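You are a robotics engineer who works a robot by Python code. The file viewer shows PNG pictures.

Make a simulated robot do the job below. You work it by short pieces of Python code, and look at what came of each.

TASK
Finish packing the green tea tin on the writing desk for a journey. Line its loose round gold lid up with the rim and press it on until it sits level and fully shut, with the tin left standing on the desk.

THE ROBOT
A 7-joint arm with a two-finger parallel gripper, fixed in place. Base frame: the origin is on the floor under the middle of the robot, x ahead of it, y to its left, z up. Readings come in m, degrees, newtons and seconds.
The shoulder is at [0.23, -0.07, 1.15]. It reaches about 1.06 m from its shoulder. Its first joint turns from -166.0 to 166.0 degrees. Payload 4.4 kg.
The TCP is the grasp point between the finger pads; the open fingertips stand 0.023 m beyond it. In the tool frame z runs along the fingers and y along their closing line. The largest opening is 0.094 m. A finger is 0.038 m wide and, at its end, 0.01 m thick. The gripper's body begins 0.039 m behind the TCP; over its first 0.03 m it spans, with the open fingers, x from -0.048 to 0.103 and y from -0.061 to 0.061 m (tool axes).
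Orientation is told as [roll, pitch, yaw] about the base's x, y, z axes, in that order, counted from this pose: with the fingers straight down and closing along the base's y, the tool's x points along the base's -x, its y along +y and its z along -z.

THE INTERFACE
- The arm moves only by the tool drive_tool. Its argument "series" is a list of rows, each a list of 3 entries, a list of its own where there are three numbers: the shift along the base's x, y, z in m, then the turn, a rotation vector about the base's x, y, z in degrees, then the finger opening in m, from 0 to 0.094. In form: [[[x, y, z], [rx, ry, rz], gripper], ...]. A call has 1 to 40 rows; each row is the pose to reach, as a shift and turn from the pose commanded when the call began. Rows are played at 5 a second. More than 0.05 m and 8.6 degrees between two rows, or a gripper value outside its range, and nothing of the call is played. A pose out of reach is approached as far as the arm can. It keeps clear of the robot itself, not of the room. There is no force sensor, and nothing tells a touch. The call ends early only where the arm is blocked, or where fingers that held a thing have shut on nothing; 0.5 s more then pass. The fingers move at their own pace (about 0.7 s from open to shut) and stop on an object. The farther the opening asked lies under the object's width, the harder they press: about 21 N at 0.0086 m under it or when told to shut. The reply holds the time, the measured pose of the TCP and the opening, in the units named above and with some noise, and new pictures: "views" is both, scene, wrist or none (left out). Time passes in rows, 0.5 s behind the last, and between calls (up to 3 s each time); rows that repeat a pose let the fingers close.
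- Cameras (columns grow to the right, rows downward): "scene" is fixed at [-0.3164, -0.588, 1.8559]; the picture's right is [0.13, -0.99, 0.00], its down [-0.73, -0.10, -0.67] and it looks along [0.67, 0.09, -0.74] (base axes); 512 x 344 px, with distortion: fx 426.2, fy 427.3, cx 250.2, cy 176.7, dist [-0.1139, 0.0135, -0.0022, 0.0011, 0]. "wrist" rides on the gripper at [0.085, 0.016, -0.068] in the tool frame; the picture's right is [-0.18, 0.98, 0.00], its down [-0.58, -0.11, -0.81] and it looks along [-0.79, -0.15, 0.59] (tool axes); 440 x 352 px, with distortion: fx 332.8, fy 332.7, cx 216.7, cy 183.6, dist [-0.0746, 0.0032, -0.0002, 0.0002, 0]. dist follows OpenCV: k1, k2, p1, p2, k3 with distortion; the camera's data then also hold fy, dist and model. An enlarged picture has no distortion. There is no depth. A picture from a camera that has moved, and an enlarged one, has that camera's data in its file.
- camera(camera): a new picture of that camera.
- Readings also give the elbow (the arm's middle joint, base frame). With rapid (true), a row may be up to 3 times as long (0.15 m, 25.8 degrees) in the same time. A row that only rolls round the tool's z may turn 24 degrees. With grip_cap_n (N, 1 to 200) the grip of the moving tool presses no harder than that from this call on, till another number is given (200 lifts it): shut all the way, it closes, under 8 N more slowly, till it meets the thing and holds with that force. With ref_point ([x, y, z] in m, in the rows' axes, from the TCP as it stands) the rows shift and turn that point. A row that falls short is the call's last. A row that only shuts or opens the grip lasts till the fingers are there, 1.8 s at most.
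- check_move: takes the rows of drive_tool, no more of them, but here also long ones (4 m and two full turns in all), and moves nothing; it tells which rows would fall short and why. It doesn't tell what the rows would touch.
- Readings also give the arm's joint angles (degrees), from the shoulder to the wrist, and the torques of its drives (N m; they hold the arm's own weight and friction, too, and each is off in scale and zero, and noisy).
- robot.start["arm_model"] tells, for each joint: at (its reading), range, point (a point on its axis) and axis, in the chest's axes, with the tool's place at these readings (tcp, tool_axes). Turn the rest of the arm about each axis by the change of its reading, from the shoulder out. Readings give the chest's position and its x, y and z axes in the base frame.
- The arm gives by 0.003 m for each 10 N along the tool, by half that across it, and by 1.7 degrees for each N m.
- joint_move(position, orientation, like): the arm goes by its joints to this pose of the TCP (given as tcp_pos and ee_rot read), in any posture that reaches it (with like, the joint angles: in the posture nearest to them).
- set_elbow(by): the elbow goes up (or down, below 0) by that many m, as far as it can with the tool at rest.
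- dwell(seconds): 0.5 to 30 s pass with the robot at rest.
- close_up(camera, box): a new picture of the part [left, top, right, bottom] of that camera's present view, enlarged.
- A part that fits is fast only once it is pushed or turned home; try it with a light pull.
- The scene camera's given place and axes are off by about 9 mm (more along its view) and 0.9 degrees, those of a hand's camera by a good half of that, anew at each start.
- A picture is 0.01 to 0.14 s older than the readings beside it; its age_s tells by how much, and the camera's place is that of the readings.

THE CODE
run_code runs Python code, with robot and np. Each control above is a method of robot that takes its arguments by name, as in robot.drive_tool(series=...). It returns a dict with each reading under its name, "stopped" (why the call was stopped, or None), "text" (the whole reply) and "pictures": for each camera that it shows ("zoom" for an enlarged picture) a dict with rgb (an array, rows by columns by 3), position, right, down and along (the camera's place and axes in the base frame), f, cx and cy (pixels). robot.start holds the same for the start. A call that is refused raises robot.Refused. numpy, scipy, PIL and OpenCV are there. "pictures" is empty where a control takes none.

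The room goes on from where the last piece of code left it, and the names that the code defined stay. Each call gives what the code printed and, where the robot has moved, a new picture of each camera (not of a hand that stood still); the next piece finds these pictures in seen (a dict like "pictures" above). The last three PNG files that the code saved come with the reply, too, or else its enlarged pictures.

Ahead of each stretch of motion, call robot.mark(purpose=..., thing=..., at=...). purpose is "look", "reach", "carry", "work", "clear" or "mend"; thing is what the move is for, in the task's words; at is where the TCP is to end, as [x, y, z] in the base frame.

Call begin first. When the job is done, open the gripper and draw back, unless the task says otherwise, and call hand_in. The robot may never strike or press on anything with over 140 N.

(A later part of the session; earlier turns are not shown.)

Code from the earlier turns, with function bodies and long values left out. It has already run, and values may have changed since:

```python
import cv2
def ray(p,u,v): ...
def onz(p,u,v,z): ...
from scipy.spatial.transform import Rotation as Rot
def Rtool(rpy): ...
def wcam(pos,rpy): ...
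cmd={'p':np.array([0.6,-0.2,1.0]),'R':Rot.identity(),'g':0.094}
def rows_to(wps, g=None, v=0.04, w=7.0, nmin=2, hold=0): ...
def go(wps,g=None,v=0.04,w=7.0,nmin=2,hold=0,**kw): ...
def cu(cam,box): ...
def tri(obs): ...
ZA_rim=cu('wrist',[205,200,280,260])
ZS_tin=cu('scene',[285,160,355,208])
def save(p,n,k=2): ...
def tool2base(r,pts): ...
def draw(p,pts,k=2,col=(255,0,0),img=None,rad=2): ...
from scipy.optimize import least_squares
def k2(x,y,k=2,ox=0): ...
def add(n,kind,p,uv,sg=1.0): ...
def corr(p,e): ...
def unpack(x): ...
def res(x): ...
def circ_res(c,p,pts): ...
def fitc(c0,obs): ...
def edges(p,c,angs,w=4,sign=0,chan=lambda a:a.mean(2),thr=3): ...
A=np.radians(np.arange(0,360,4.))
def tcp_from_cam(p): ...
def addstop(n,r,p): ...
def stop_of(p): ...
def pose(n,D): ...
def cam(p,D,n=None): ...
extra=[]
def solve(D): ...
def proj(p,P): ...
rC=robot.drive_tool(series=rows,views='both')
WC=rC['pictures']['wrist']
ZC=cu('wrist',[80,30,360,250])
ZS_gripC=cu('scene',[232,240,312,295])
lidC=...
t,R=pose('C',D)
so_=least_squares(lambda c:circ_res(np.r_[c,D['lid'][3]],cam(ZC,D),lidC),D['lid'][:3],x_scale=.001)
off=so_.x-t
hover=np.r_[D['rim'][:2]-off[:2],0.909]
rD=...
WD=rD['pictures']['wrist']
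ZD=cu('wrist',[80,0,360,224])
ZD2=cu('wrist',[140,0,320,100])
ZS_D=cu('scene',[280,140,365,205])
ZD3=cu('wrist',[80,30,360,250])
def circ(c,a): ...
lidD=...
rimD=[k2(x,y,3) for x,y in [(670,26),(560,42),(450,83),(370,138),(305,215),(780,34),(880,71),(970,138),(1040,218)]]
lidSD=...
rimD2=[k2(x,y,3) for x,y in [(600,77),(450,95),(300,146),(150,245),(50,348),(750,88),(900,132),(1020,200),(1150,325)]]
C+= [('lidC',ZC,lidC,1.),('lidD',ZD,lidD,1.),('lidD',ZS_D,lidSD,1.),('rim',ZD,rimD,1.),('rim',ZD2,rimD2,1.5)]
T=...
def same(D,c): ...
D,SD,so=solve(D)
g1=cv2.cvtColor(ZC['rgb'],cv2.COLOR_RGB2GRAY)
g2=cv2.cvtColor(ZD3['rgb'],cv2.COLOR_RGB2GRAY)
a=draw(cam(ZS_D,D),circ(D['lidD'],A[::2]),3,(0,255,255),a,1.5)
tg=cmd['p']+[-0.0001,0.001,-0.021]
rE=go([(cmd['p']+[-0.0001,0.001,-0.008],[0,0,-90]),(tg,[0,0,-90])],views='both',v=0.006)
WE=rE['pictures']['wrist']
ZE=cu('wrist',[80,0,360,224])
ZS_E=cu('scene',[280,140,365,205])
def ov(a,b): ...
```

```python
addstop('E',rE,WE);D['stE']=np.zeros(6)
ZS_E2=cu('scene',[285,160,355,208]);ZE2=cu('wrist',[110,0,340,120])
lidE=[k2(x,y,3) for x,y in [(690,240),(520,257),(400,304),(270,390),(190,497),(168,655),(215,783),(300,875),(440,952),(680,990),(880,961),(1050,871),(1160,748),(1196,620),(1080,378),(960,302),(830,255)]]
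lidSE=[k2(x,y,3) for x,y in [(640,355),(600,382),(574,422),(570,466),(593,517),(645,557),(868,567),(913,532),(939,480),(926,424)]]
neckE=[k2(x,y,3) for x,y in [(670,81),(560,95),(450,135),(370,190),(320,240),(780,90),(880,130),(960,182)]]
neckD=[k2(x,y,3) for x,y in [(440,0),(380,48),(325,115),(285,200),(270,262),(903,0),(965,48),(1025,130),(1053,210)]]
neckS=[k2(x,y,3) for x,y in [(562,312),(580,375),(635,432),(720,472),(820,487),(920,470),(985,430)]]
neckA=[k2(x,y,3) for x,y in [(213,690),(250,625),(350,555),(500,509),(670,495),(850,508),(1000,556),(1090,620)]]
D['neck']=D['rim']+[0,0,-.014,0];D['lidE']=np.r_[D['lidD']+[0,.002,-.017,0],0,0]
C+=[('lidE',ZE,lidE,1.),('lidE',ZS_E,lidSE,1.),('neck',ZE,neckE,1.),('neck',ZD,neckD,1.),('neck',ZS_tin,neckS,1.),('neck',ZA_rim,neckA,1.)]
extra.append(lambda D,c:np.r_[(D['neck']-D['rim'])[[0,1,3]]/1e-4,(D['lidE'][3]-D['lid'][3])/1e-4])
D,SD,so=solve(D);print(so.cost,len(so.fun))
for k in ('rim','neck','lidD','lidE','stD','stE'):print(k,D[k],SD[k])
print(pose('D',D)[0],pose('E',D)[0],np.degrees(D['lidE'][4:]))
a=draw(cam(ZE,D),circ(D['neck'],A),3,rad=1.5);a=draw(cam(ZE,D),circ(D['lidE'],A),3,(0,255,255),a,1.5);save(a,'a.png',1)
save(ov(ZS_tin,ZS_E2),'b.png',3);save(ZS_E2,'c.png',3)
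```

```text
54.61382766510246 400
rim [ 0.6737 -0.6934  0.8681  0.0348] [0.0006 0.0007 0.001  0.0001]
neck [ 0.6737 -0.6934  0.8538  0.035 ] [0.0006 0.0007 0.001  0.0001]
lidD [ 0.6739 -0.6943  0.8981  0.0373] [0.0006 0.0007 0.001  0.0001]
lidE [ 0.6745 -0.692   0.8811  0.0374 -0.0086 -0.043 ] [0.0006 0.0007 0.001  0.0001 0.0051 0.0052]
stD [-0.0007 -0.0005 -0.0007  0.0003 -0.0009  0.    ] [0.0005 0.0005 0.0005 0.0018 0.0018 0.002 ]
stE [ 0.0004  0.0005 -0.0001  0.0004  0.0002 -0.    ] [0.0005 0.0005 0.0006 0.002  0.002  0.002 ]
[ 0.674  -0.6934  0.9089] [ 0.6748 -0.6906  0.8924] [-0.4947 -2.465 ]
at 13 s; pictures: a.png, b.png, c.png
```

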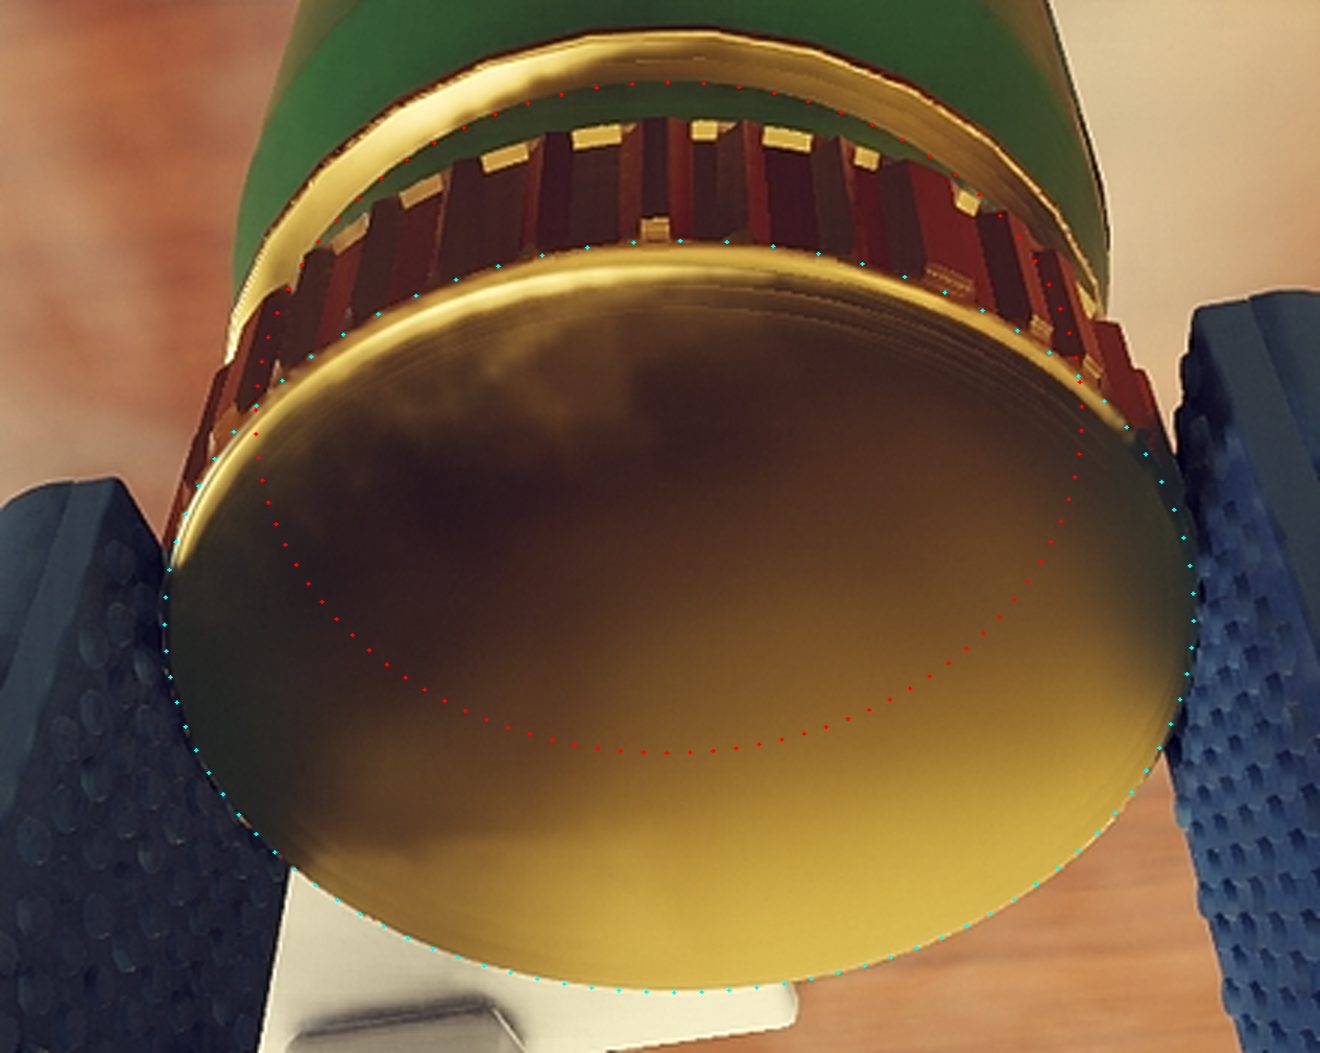

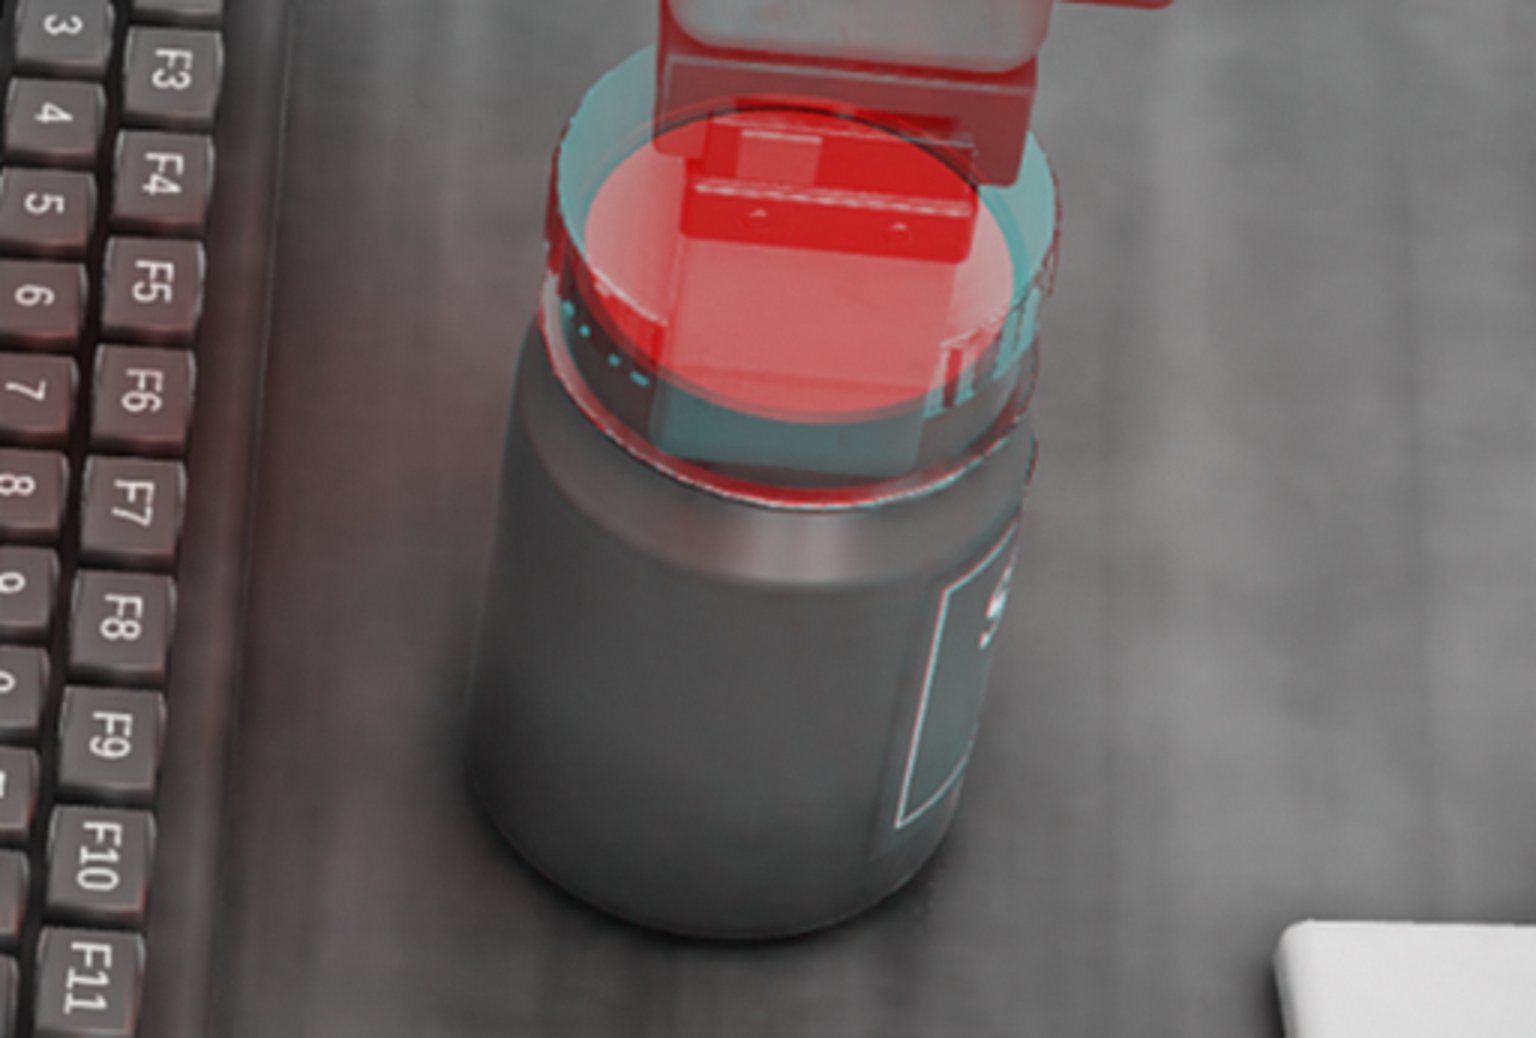

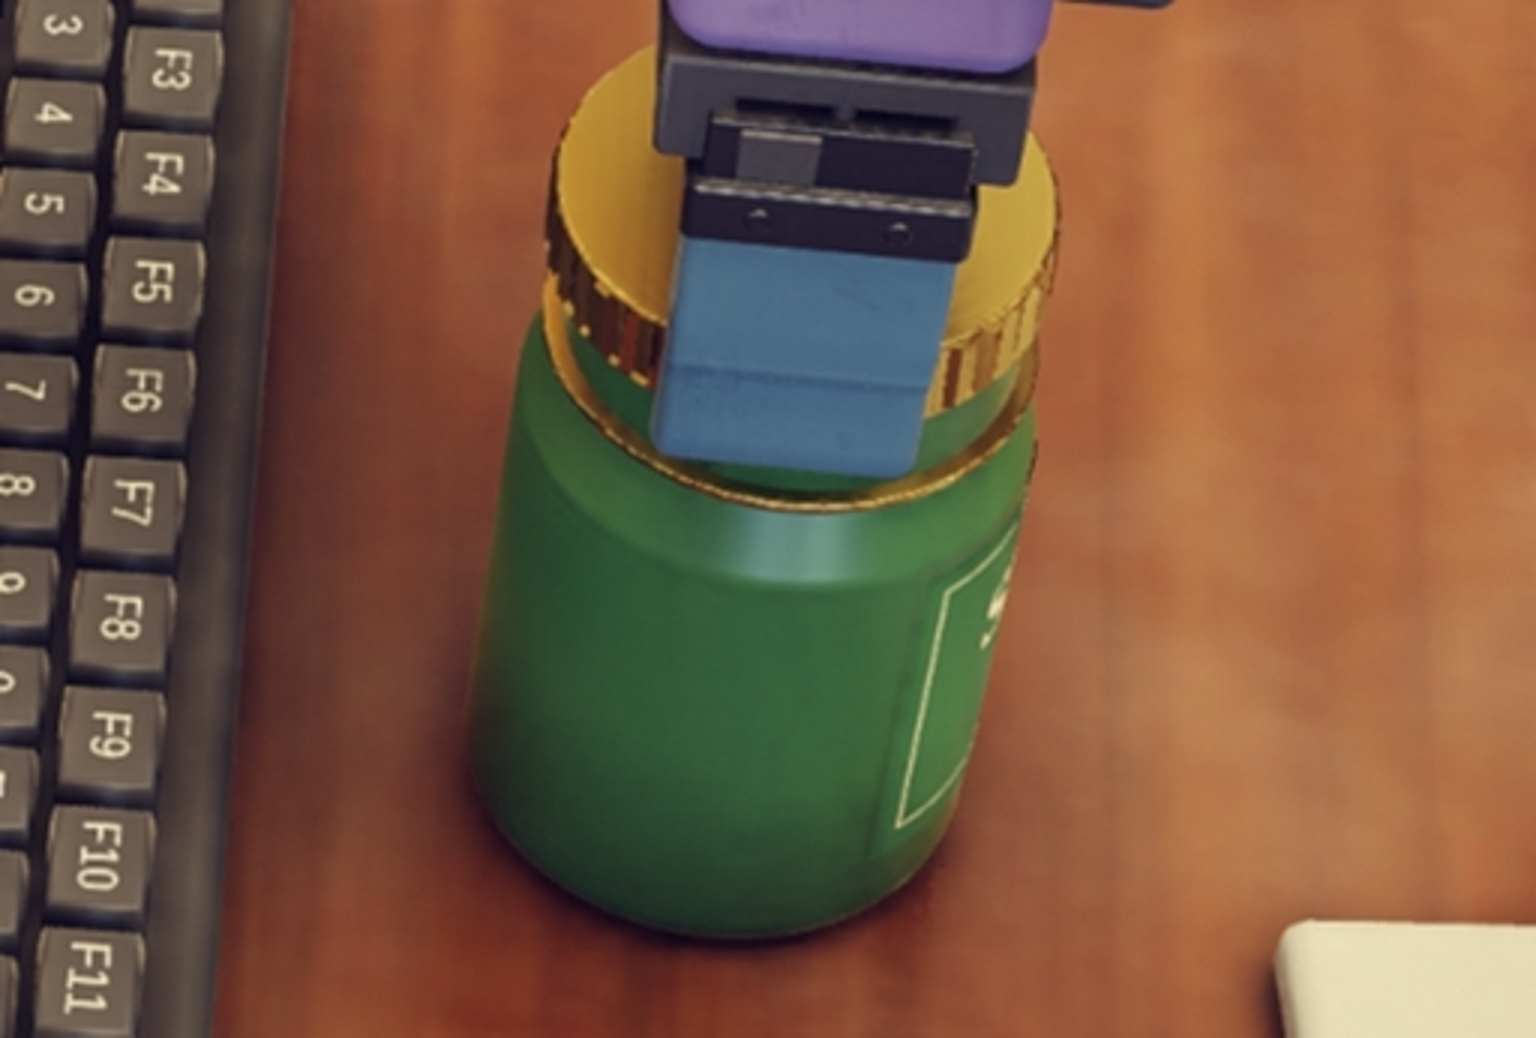

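```python
robot.mark(purpose='mend',thing='gold lid',at=[0.674,-0.692,0.893])
p0=cmd['p'].copy()
rF=go([(p0+[-0.0001,-0.0001,0.0045],[0,0,-90]),(p0+[-0.0006,-0.0010,0.005],[0,0,-90])],views='both',v=0.003)
WF=rF['pictures']['wrist']
ZF=cu('wrist',[80,0,360,224]);ZS_F=cu('scene',[280,140,365,205]);ZS_F2=cu('scene',[285,160,355,208])
save(ZF,'a.png',3);save(ZS_F,'c.png',3)
save(ov(ZE,ZF),'b.png',3);print(tcp_from_cam(WF),cmd['p'])
```

```text
time: 13.3
tcp_pos: [0.673, -0.6914, 0.8925]
ee_rot: [-0.1, 0.3, -90.0]
width: 0.074
joint angles: [43.9, 64.4, -19.5, 70.6, 23.6, 48.9, 21.3]
joint torques: [3.02, -50.99, -4.25, -6.24, -0.54, 0.14, -0.18]
elbow: [0.5367, -0.3855, 1.3178]
joints allow a turn about the tool's z of: [170.0, -240.0]
chest position: [0.2308, -0.0021, 1.1484]
chest axes: [[1.0, 0.0, -0.0014], [0.0, 1.0, 0.0013], [0.0014, -0.0013, 1.0]]
(array([ 0.6753, -0.6914,  0.8921]), array([ -0.0166,   0.2548, -89.9846])) [ 0.6747 -0.6917  0.893 ]
at 13 s; pictures: scene, wrist, a.png, c.png, b.png
```

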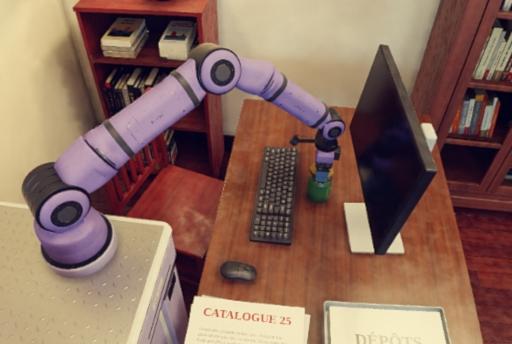

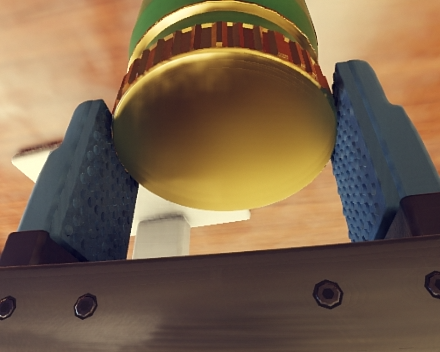

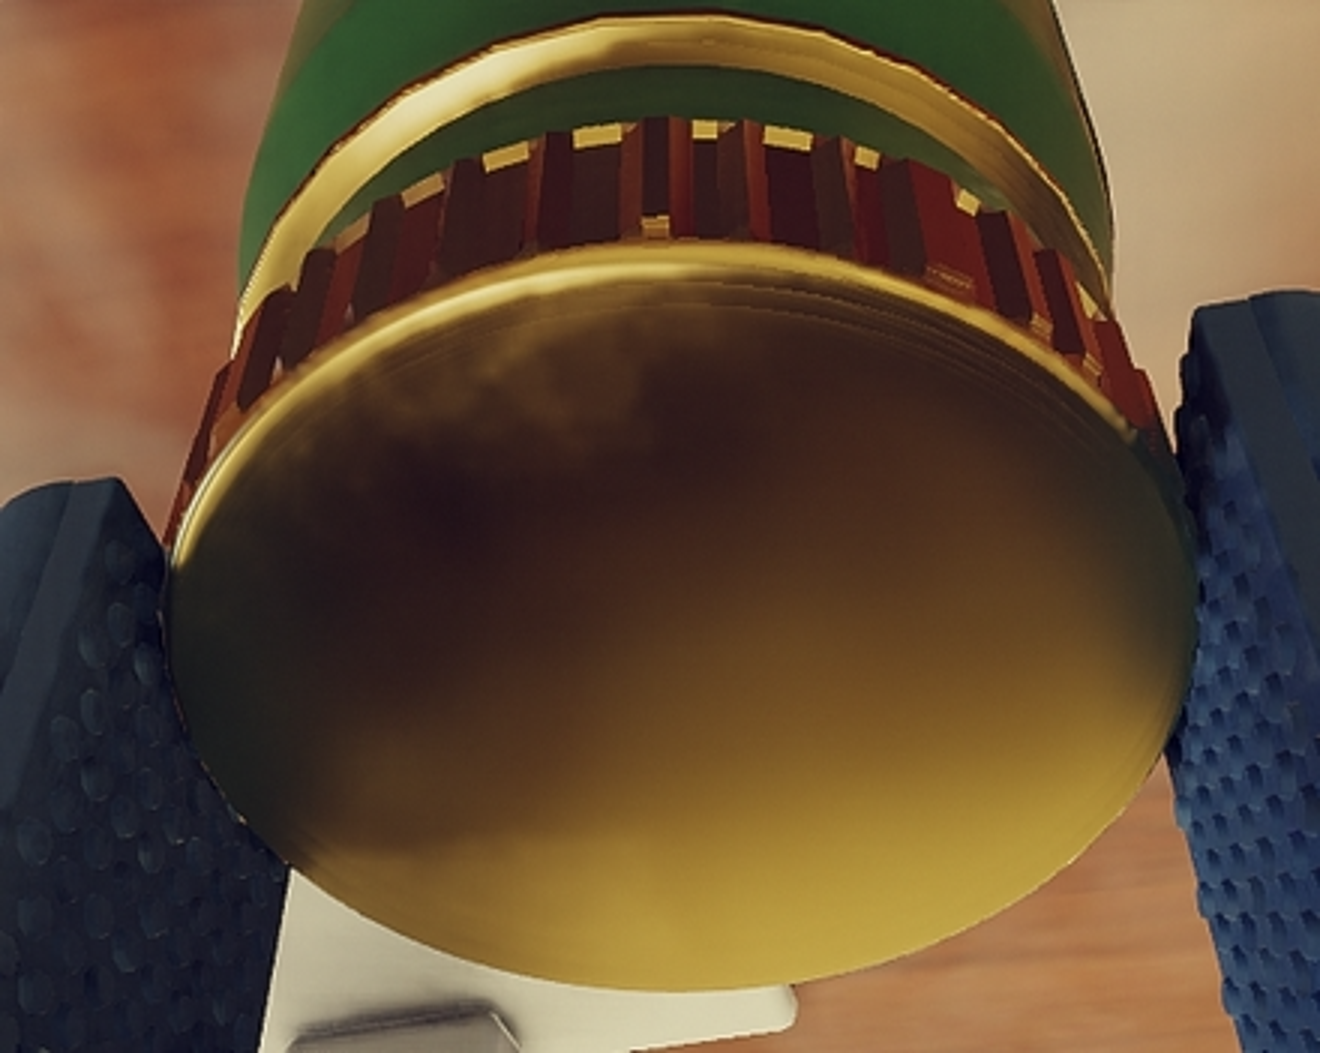

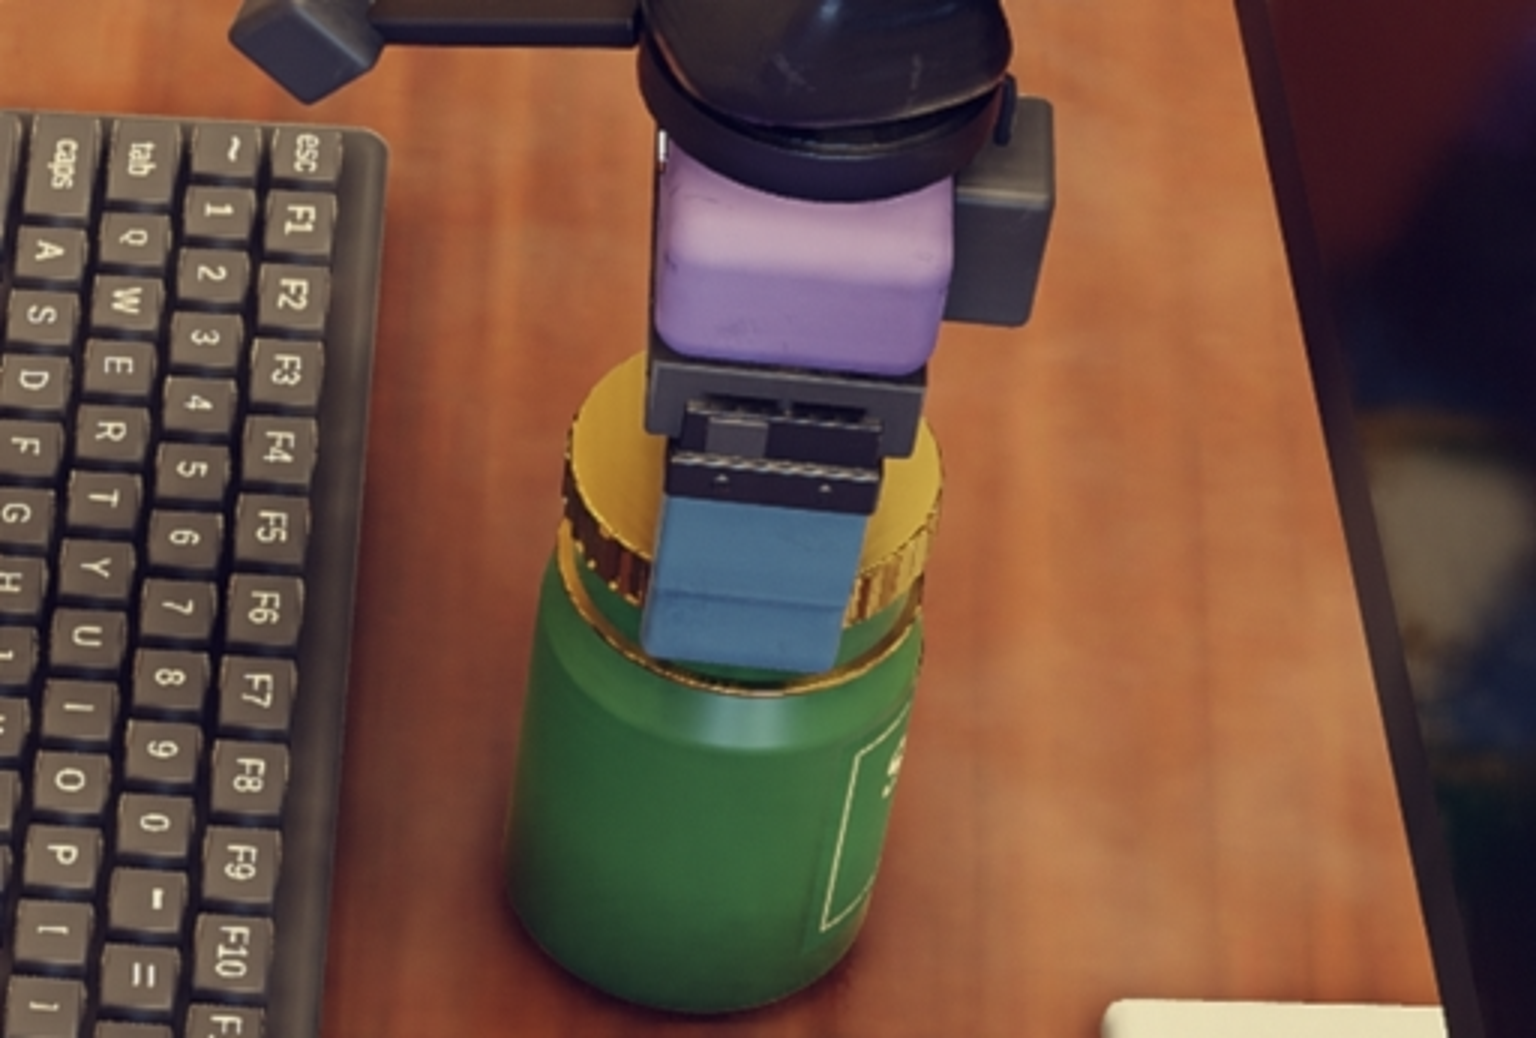

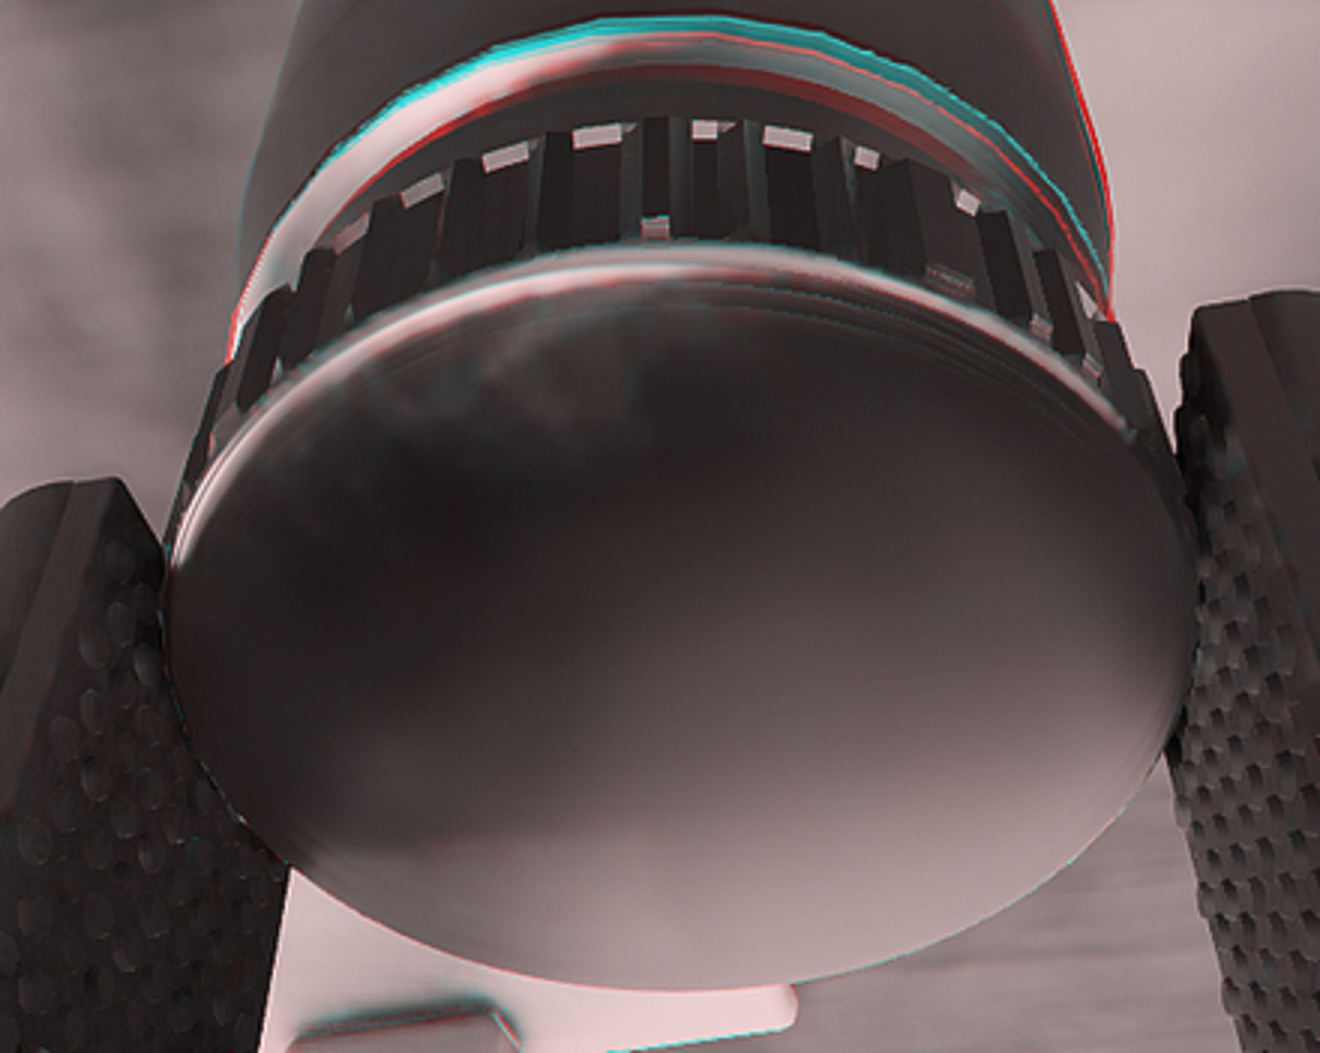

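```python
addstop('F',rF,WF);D['stF']=np.zeros(6)
C[:]=[c for c in C if not(c[0]=='neck' and c[1] is ZE)]
lidF=[k2(x,y,3) for x,y in [(690,238),(520,255),(400,302),(270,388),(190,496),(168,655),(215,783),(300,875),(440,953),(680,992),(880,963),(1050,873),(1160,749),(1196,620),(1080,377),(960,300),(830,253)]]
lidSF=[k2(x,y,3) for x,y in [(642,355),(602,382),(576,422),(572,466),(595,517),(646,558),(869,568),(914,533),(940,480),(927,424)]]
neckF=[k2(x,y,3) for x,y in [(670,64),(560,79),(450,120),(370,178),(320,235),(780,73),(880,110),(960,162)]]
D['lidF']=D['lidE'].copy()
C+=[('lidF',ZF,lidF,1.),('lidF',ZS_F,lidSF,1.),('neck',ZF,neckF,1.)]
extra.append(lambda D,c:np.r_[(D['lidF'][3]-D['lid'][3])/1e-4])
D,SD,so=solve(D);print(so.cost,len(so.fun))
for k in ('rim','neck','lidD','lidE','lidF','stD','stE','stF'):print(k,D[k],SD[k])
print(pose('D',D)[0],pose('E',D)[0],pose('F',D)[0],np.degrees(D['lidF'][4:]))
L=D['lidF'];print('bottom centre - rim',L[:2]+.014*L[4:]-D['rim'][:2])
a=draw(cam(ZF,D),circ(D['neck'],A),3,rad=1.5);a=draw(cam(ZF,D),circ(L,A),3,(0,255,255),a,1.5);save(a,'a.png',1)
save(ov(ZS_tin,ZS_F2),'b.png',3)
a=draw(cam(ZS_F2,D),circ(D['rim'],A[::2]),3,rad=1.2);a=draw(cam(ZS_F2,D),circ(L,A[::2]),3,(0,255,255),a,1.2);save(a[0:600,480:1130],'c.png',2)
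```

```text
54.90449840234653 434
rim [ 0.6739 -0.6932  0.8677  0.0348] [0.0006 0.0006 0.001  0.0001]
neck [ 0.6738 -0.6932  0.8534  0.035 ] [0.0006 0.0006 0.001  0.0001]
lidD [ 0.6741 -0.6941  0.8978  0.0373] [0.0006 0.0006 0.001  0.0001]
lidE [ 0.6742 -0.6922  0.8815  0.0373 -0.0074 -0.0412] [0.0007 0.0006 0.0011 0.0001 0.0051 0.0053]
lidF [ 0.6741 -0.6924  0.8815  0.0373 -0.0019 -0.0402] [0.0006 0.0006 0.001  0.0001 0.0051 0.0053]
stD [-0.0005 -0.0003 -0.001   0.0005 -0.0009  0.    ] [0.0005 0.0005 0.0005 0.0018 0.0018 0.002 ]
stE [ 0.0001  0.0001  0.0001 -0.0001  0.0001  0.    ] [0.0007 0.0005 0.0007 0.002  0.002  0.002 ]
stF [ 0.0001  0.0001  0.0003  0.0002  0.0002 -0.    ] [0.0005 0.0005 0.0006 0.002  0.002  0.002 ]
[ 0.6742 -0.6932  0.9086] [ 0.6744 -0.6909  0.8926] [ 0.6742 -0.6913  0.8926] [-0.1095 -2.305 ]
bottom centre - rim [0.0002 0.0003]
at 13 s; pictures: a.png, b.png, c.png
```

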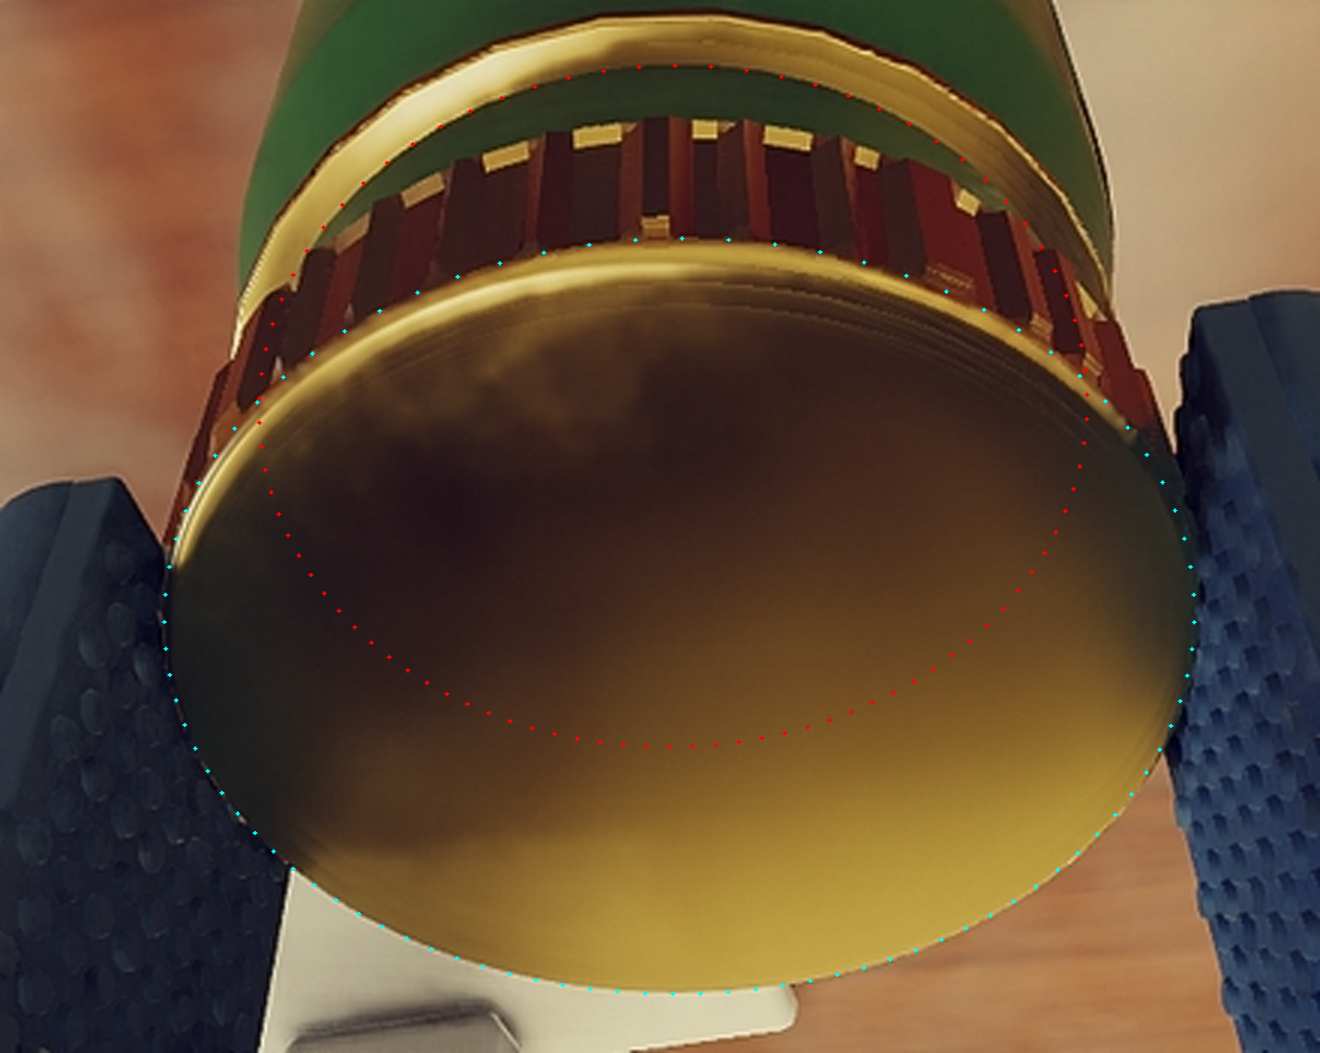

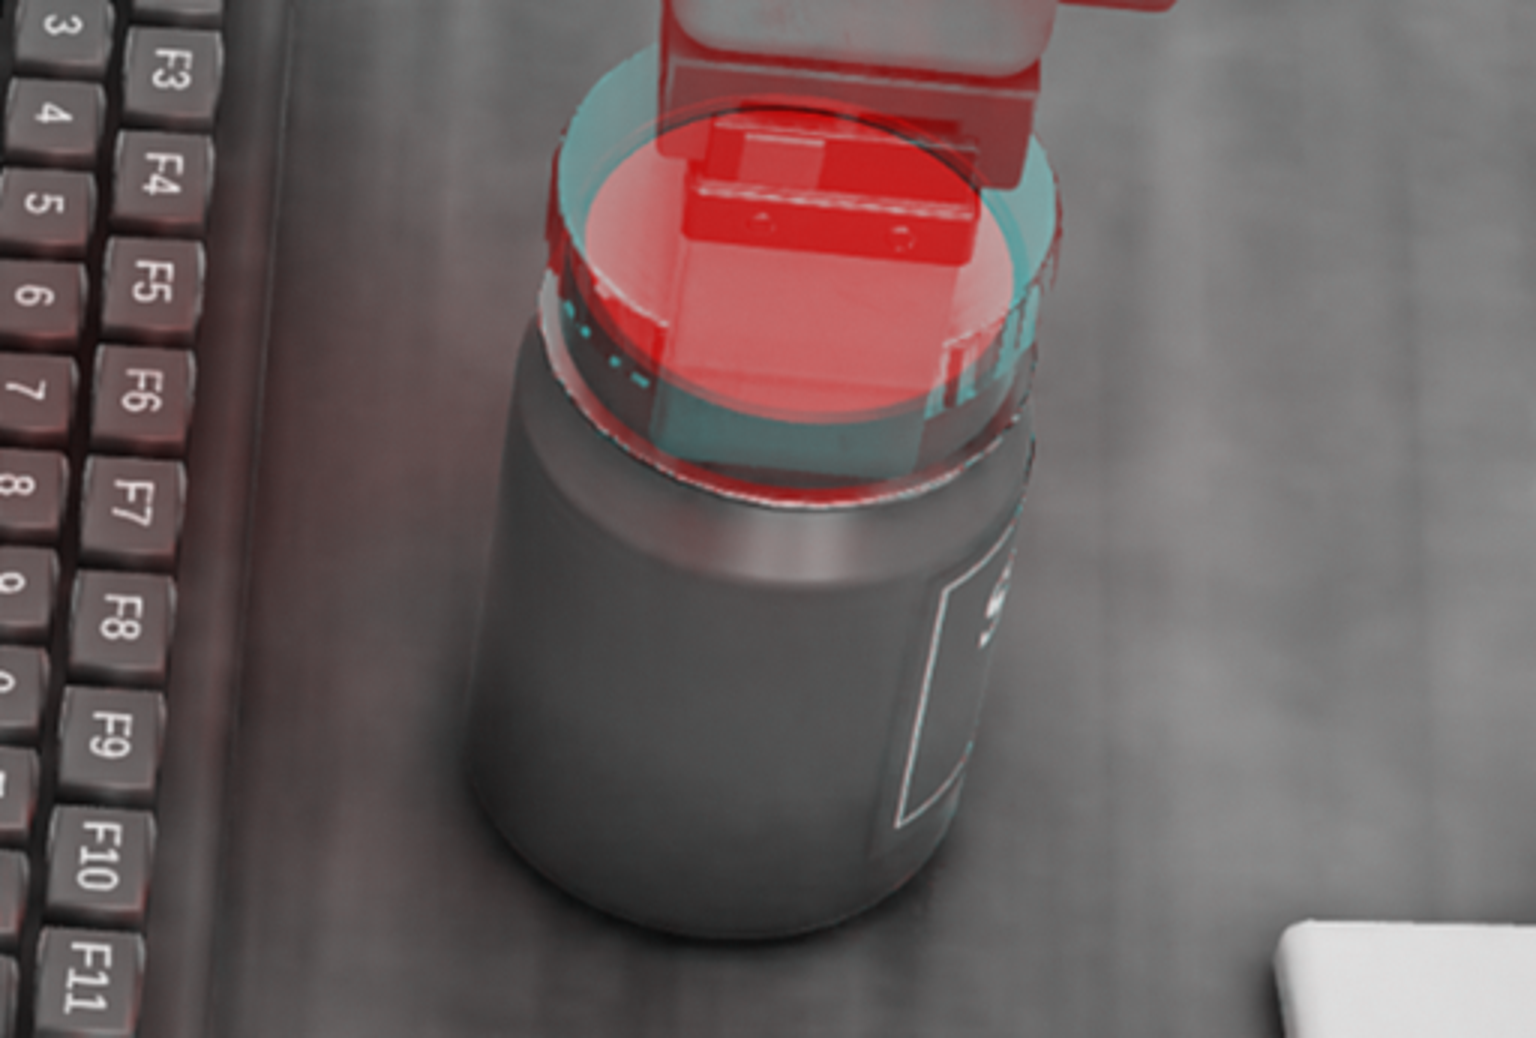

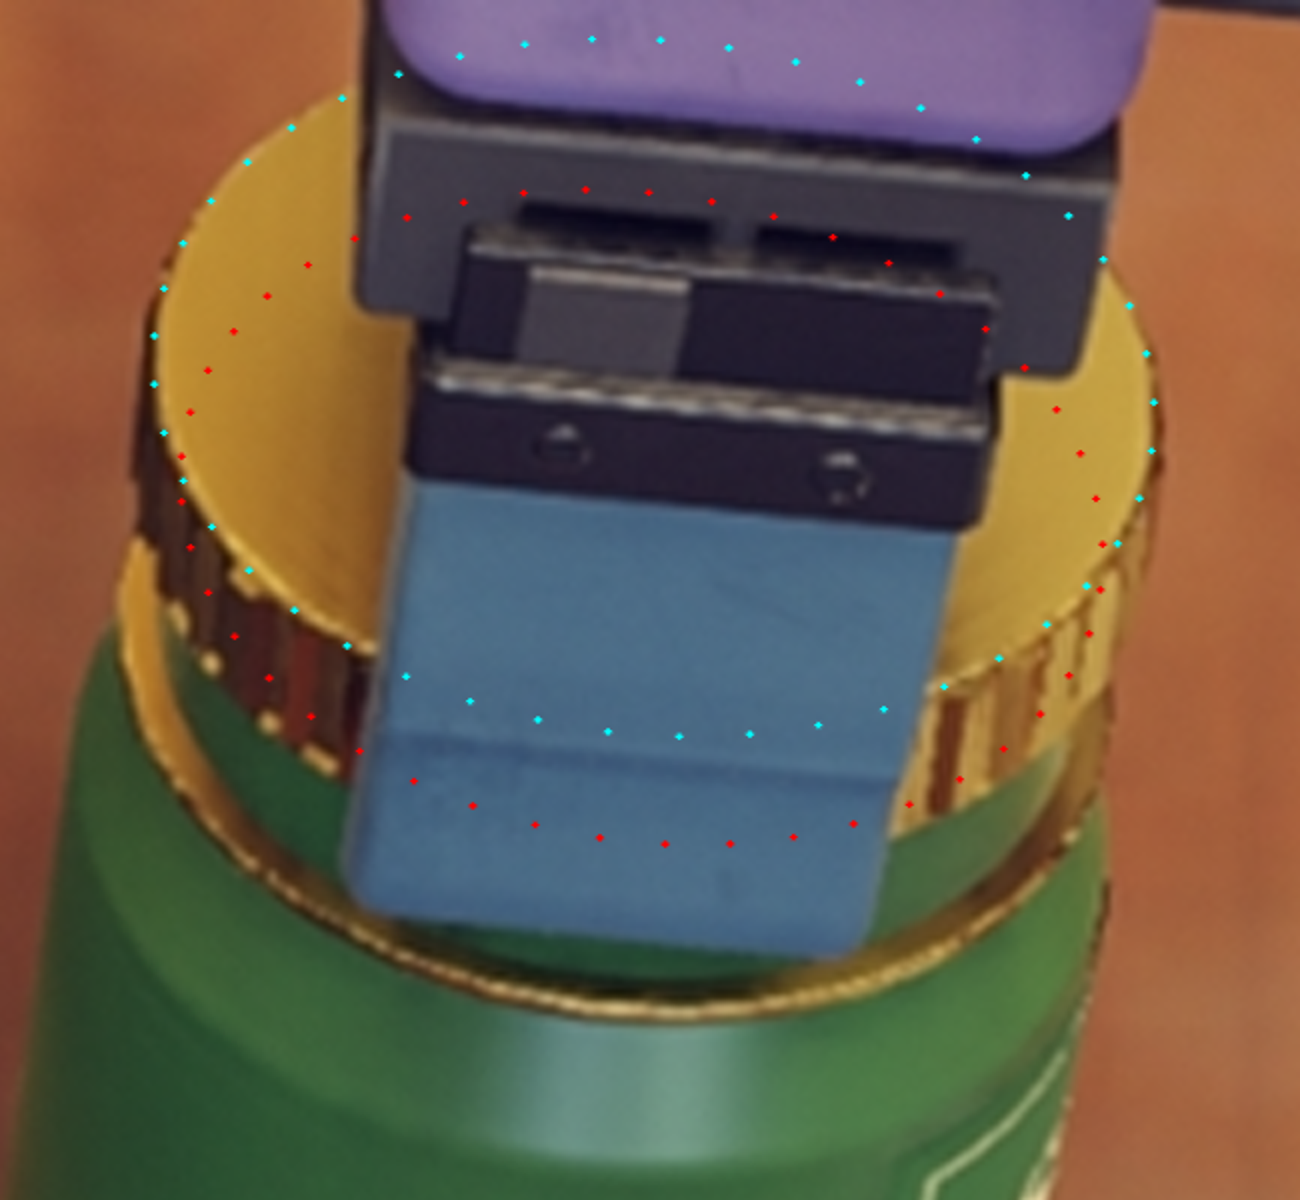

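```python
robot.mark(purpose='work',thing='gold lid',at=[0.674,-0.693,0.887])
p0=cmd['p'].copy();ref=np.array([0,-0.001,-0.025])
def ori(a): return (Rot.from_rotvec([a,0,0],degrees=True)*Rot.from_euler('z',-90,degrees=True)).as_euler('xyz',degrees=True)
def about(a,d): return (p0+ref+d-Rot.from_rotvec([a,0,0],degrees=True).apply(ref),ori(a))
rG=go([about(0.6,[-0.0002,-0.0008,0]),about(2.3,[-0.0002,-0.0008,-0.0016]),about(2.3,[-0.0002,-0.0008,-0.006])],views='both',v=0.003,w=1.5)
WG=rG['pictures']['wrist']
ZG=cu('wrist',[80,0,360,224]);ZS_G=cu('scene',[280,140,365,205]);ZS_G2=cu('scene',[285,160,355,208])
save(ZG,'a.png',3);save(ZS_G2,'c.png',3)
save(ov(ZF,ZG),'b.png',2);print(tcp_from_cam(WG),cmd['p'])
```

```text
time: 14.5
tcp_pos: [0.6743, -0.6935, 0.8876]
ee_rot: [0.0, 2.5, -90.0]
width: 0.074
joint angles: [45.0, 65.6, -18.7, 68.6, 23.9, 51.5, 21.0]
joint torques: [2.23, -51.46, -4.24, -5.84, -0.34, 0.15, -0.22]
elbow: [0.5319, -0.3908, 1.307]
joints allow a turn about the tool's z of: [170.0, -230.0]
chest position: [0.2308, -0.0021, 1.1484]
chest axes: [[1.0, 0.0, -0.0014], [0.0, 1.0, 0.0013], [0.0014, -0.0013, 1.0]]
(array([ 0.6741, -0.6929,  0.8874]), array([  0.1528,   2.5114, -90.0633])) [ 0.6745 -0.6935  0.887 ]
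at 14 s; pictures: scene, wrist, a.png, c.png, b.png
```

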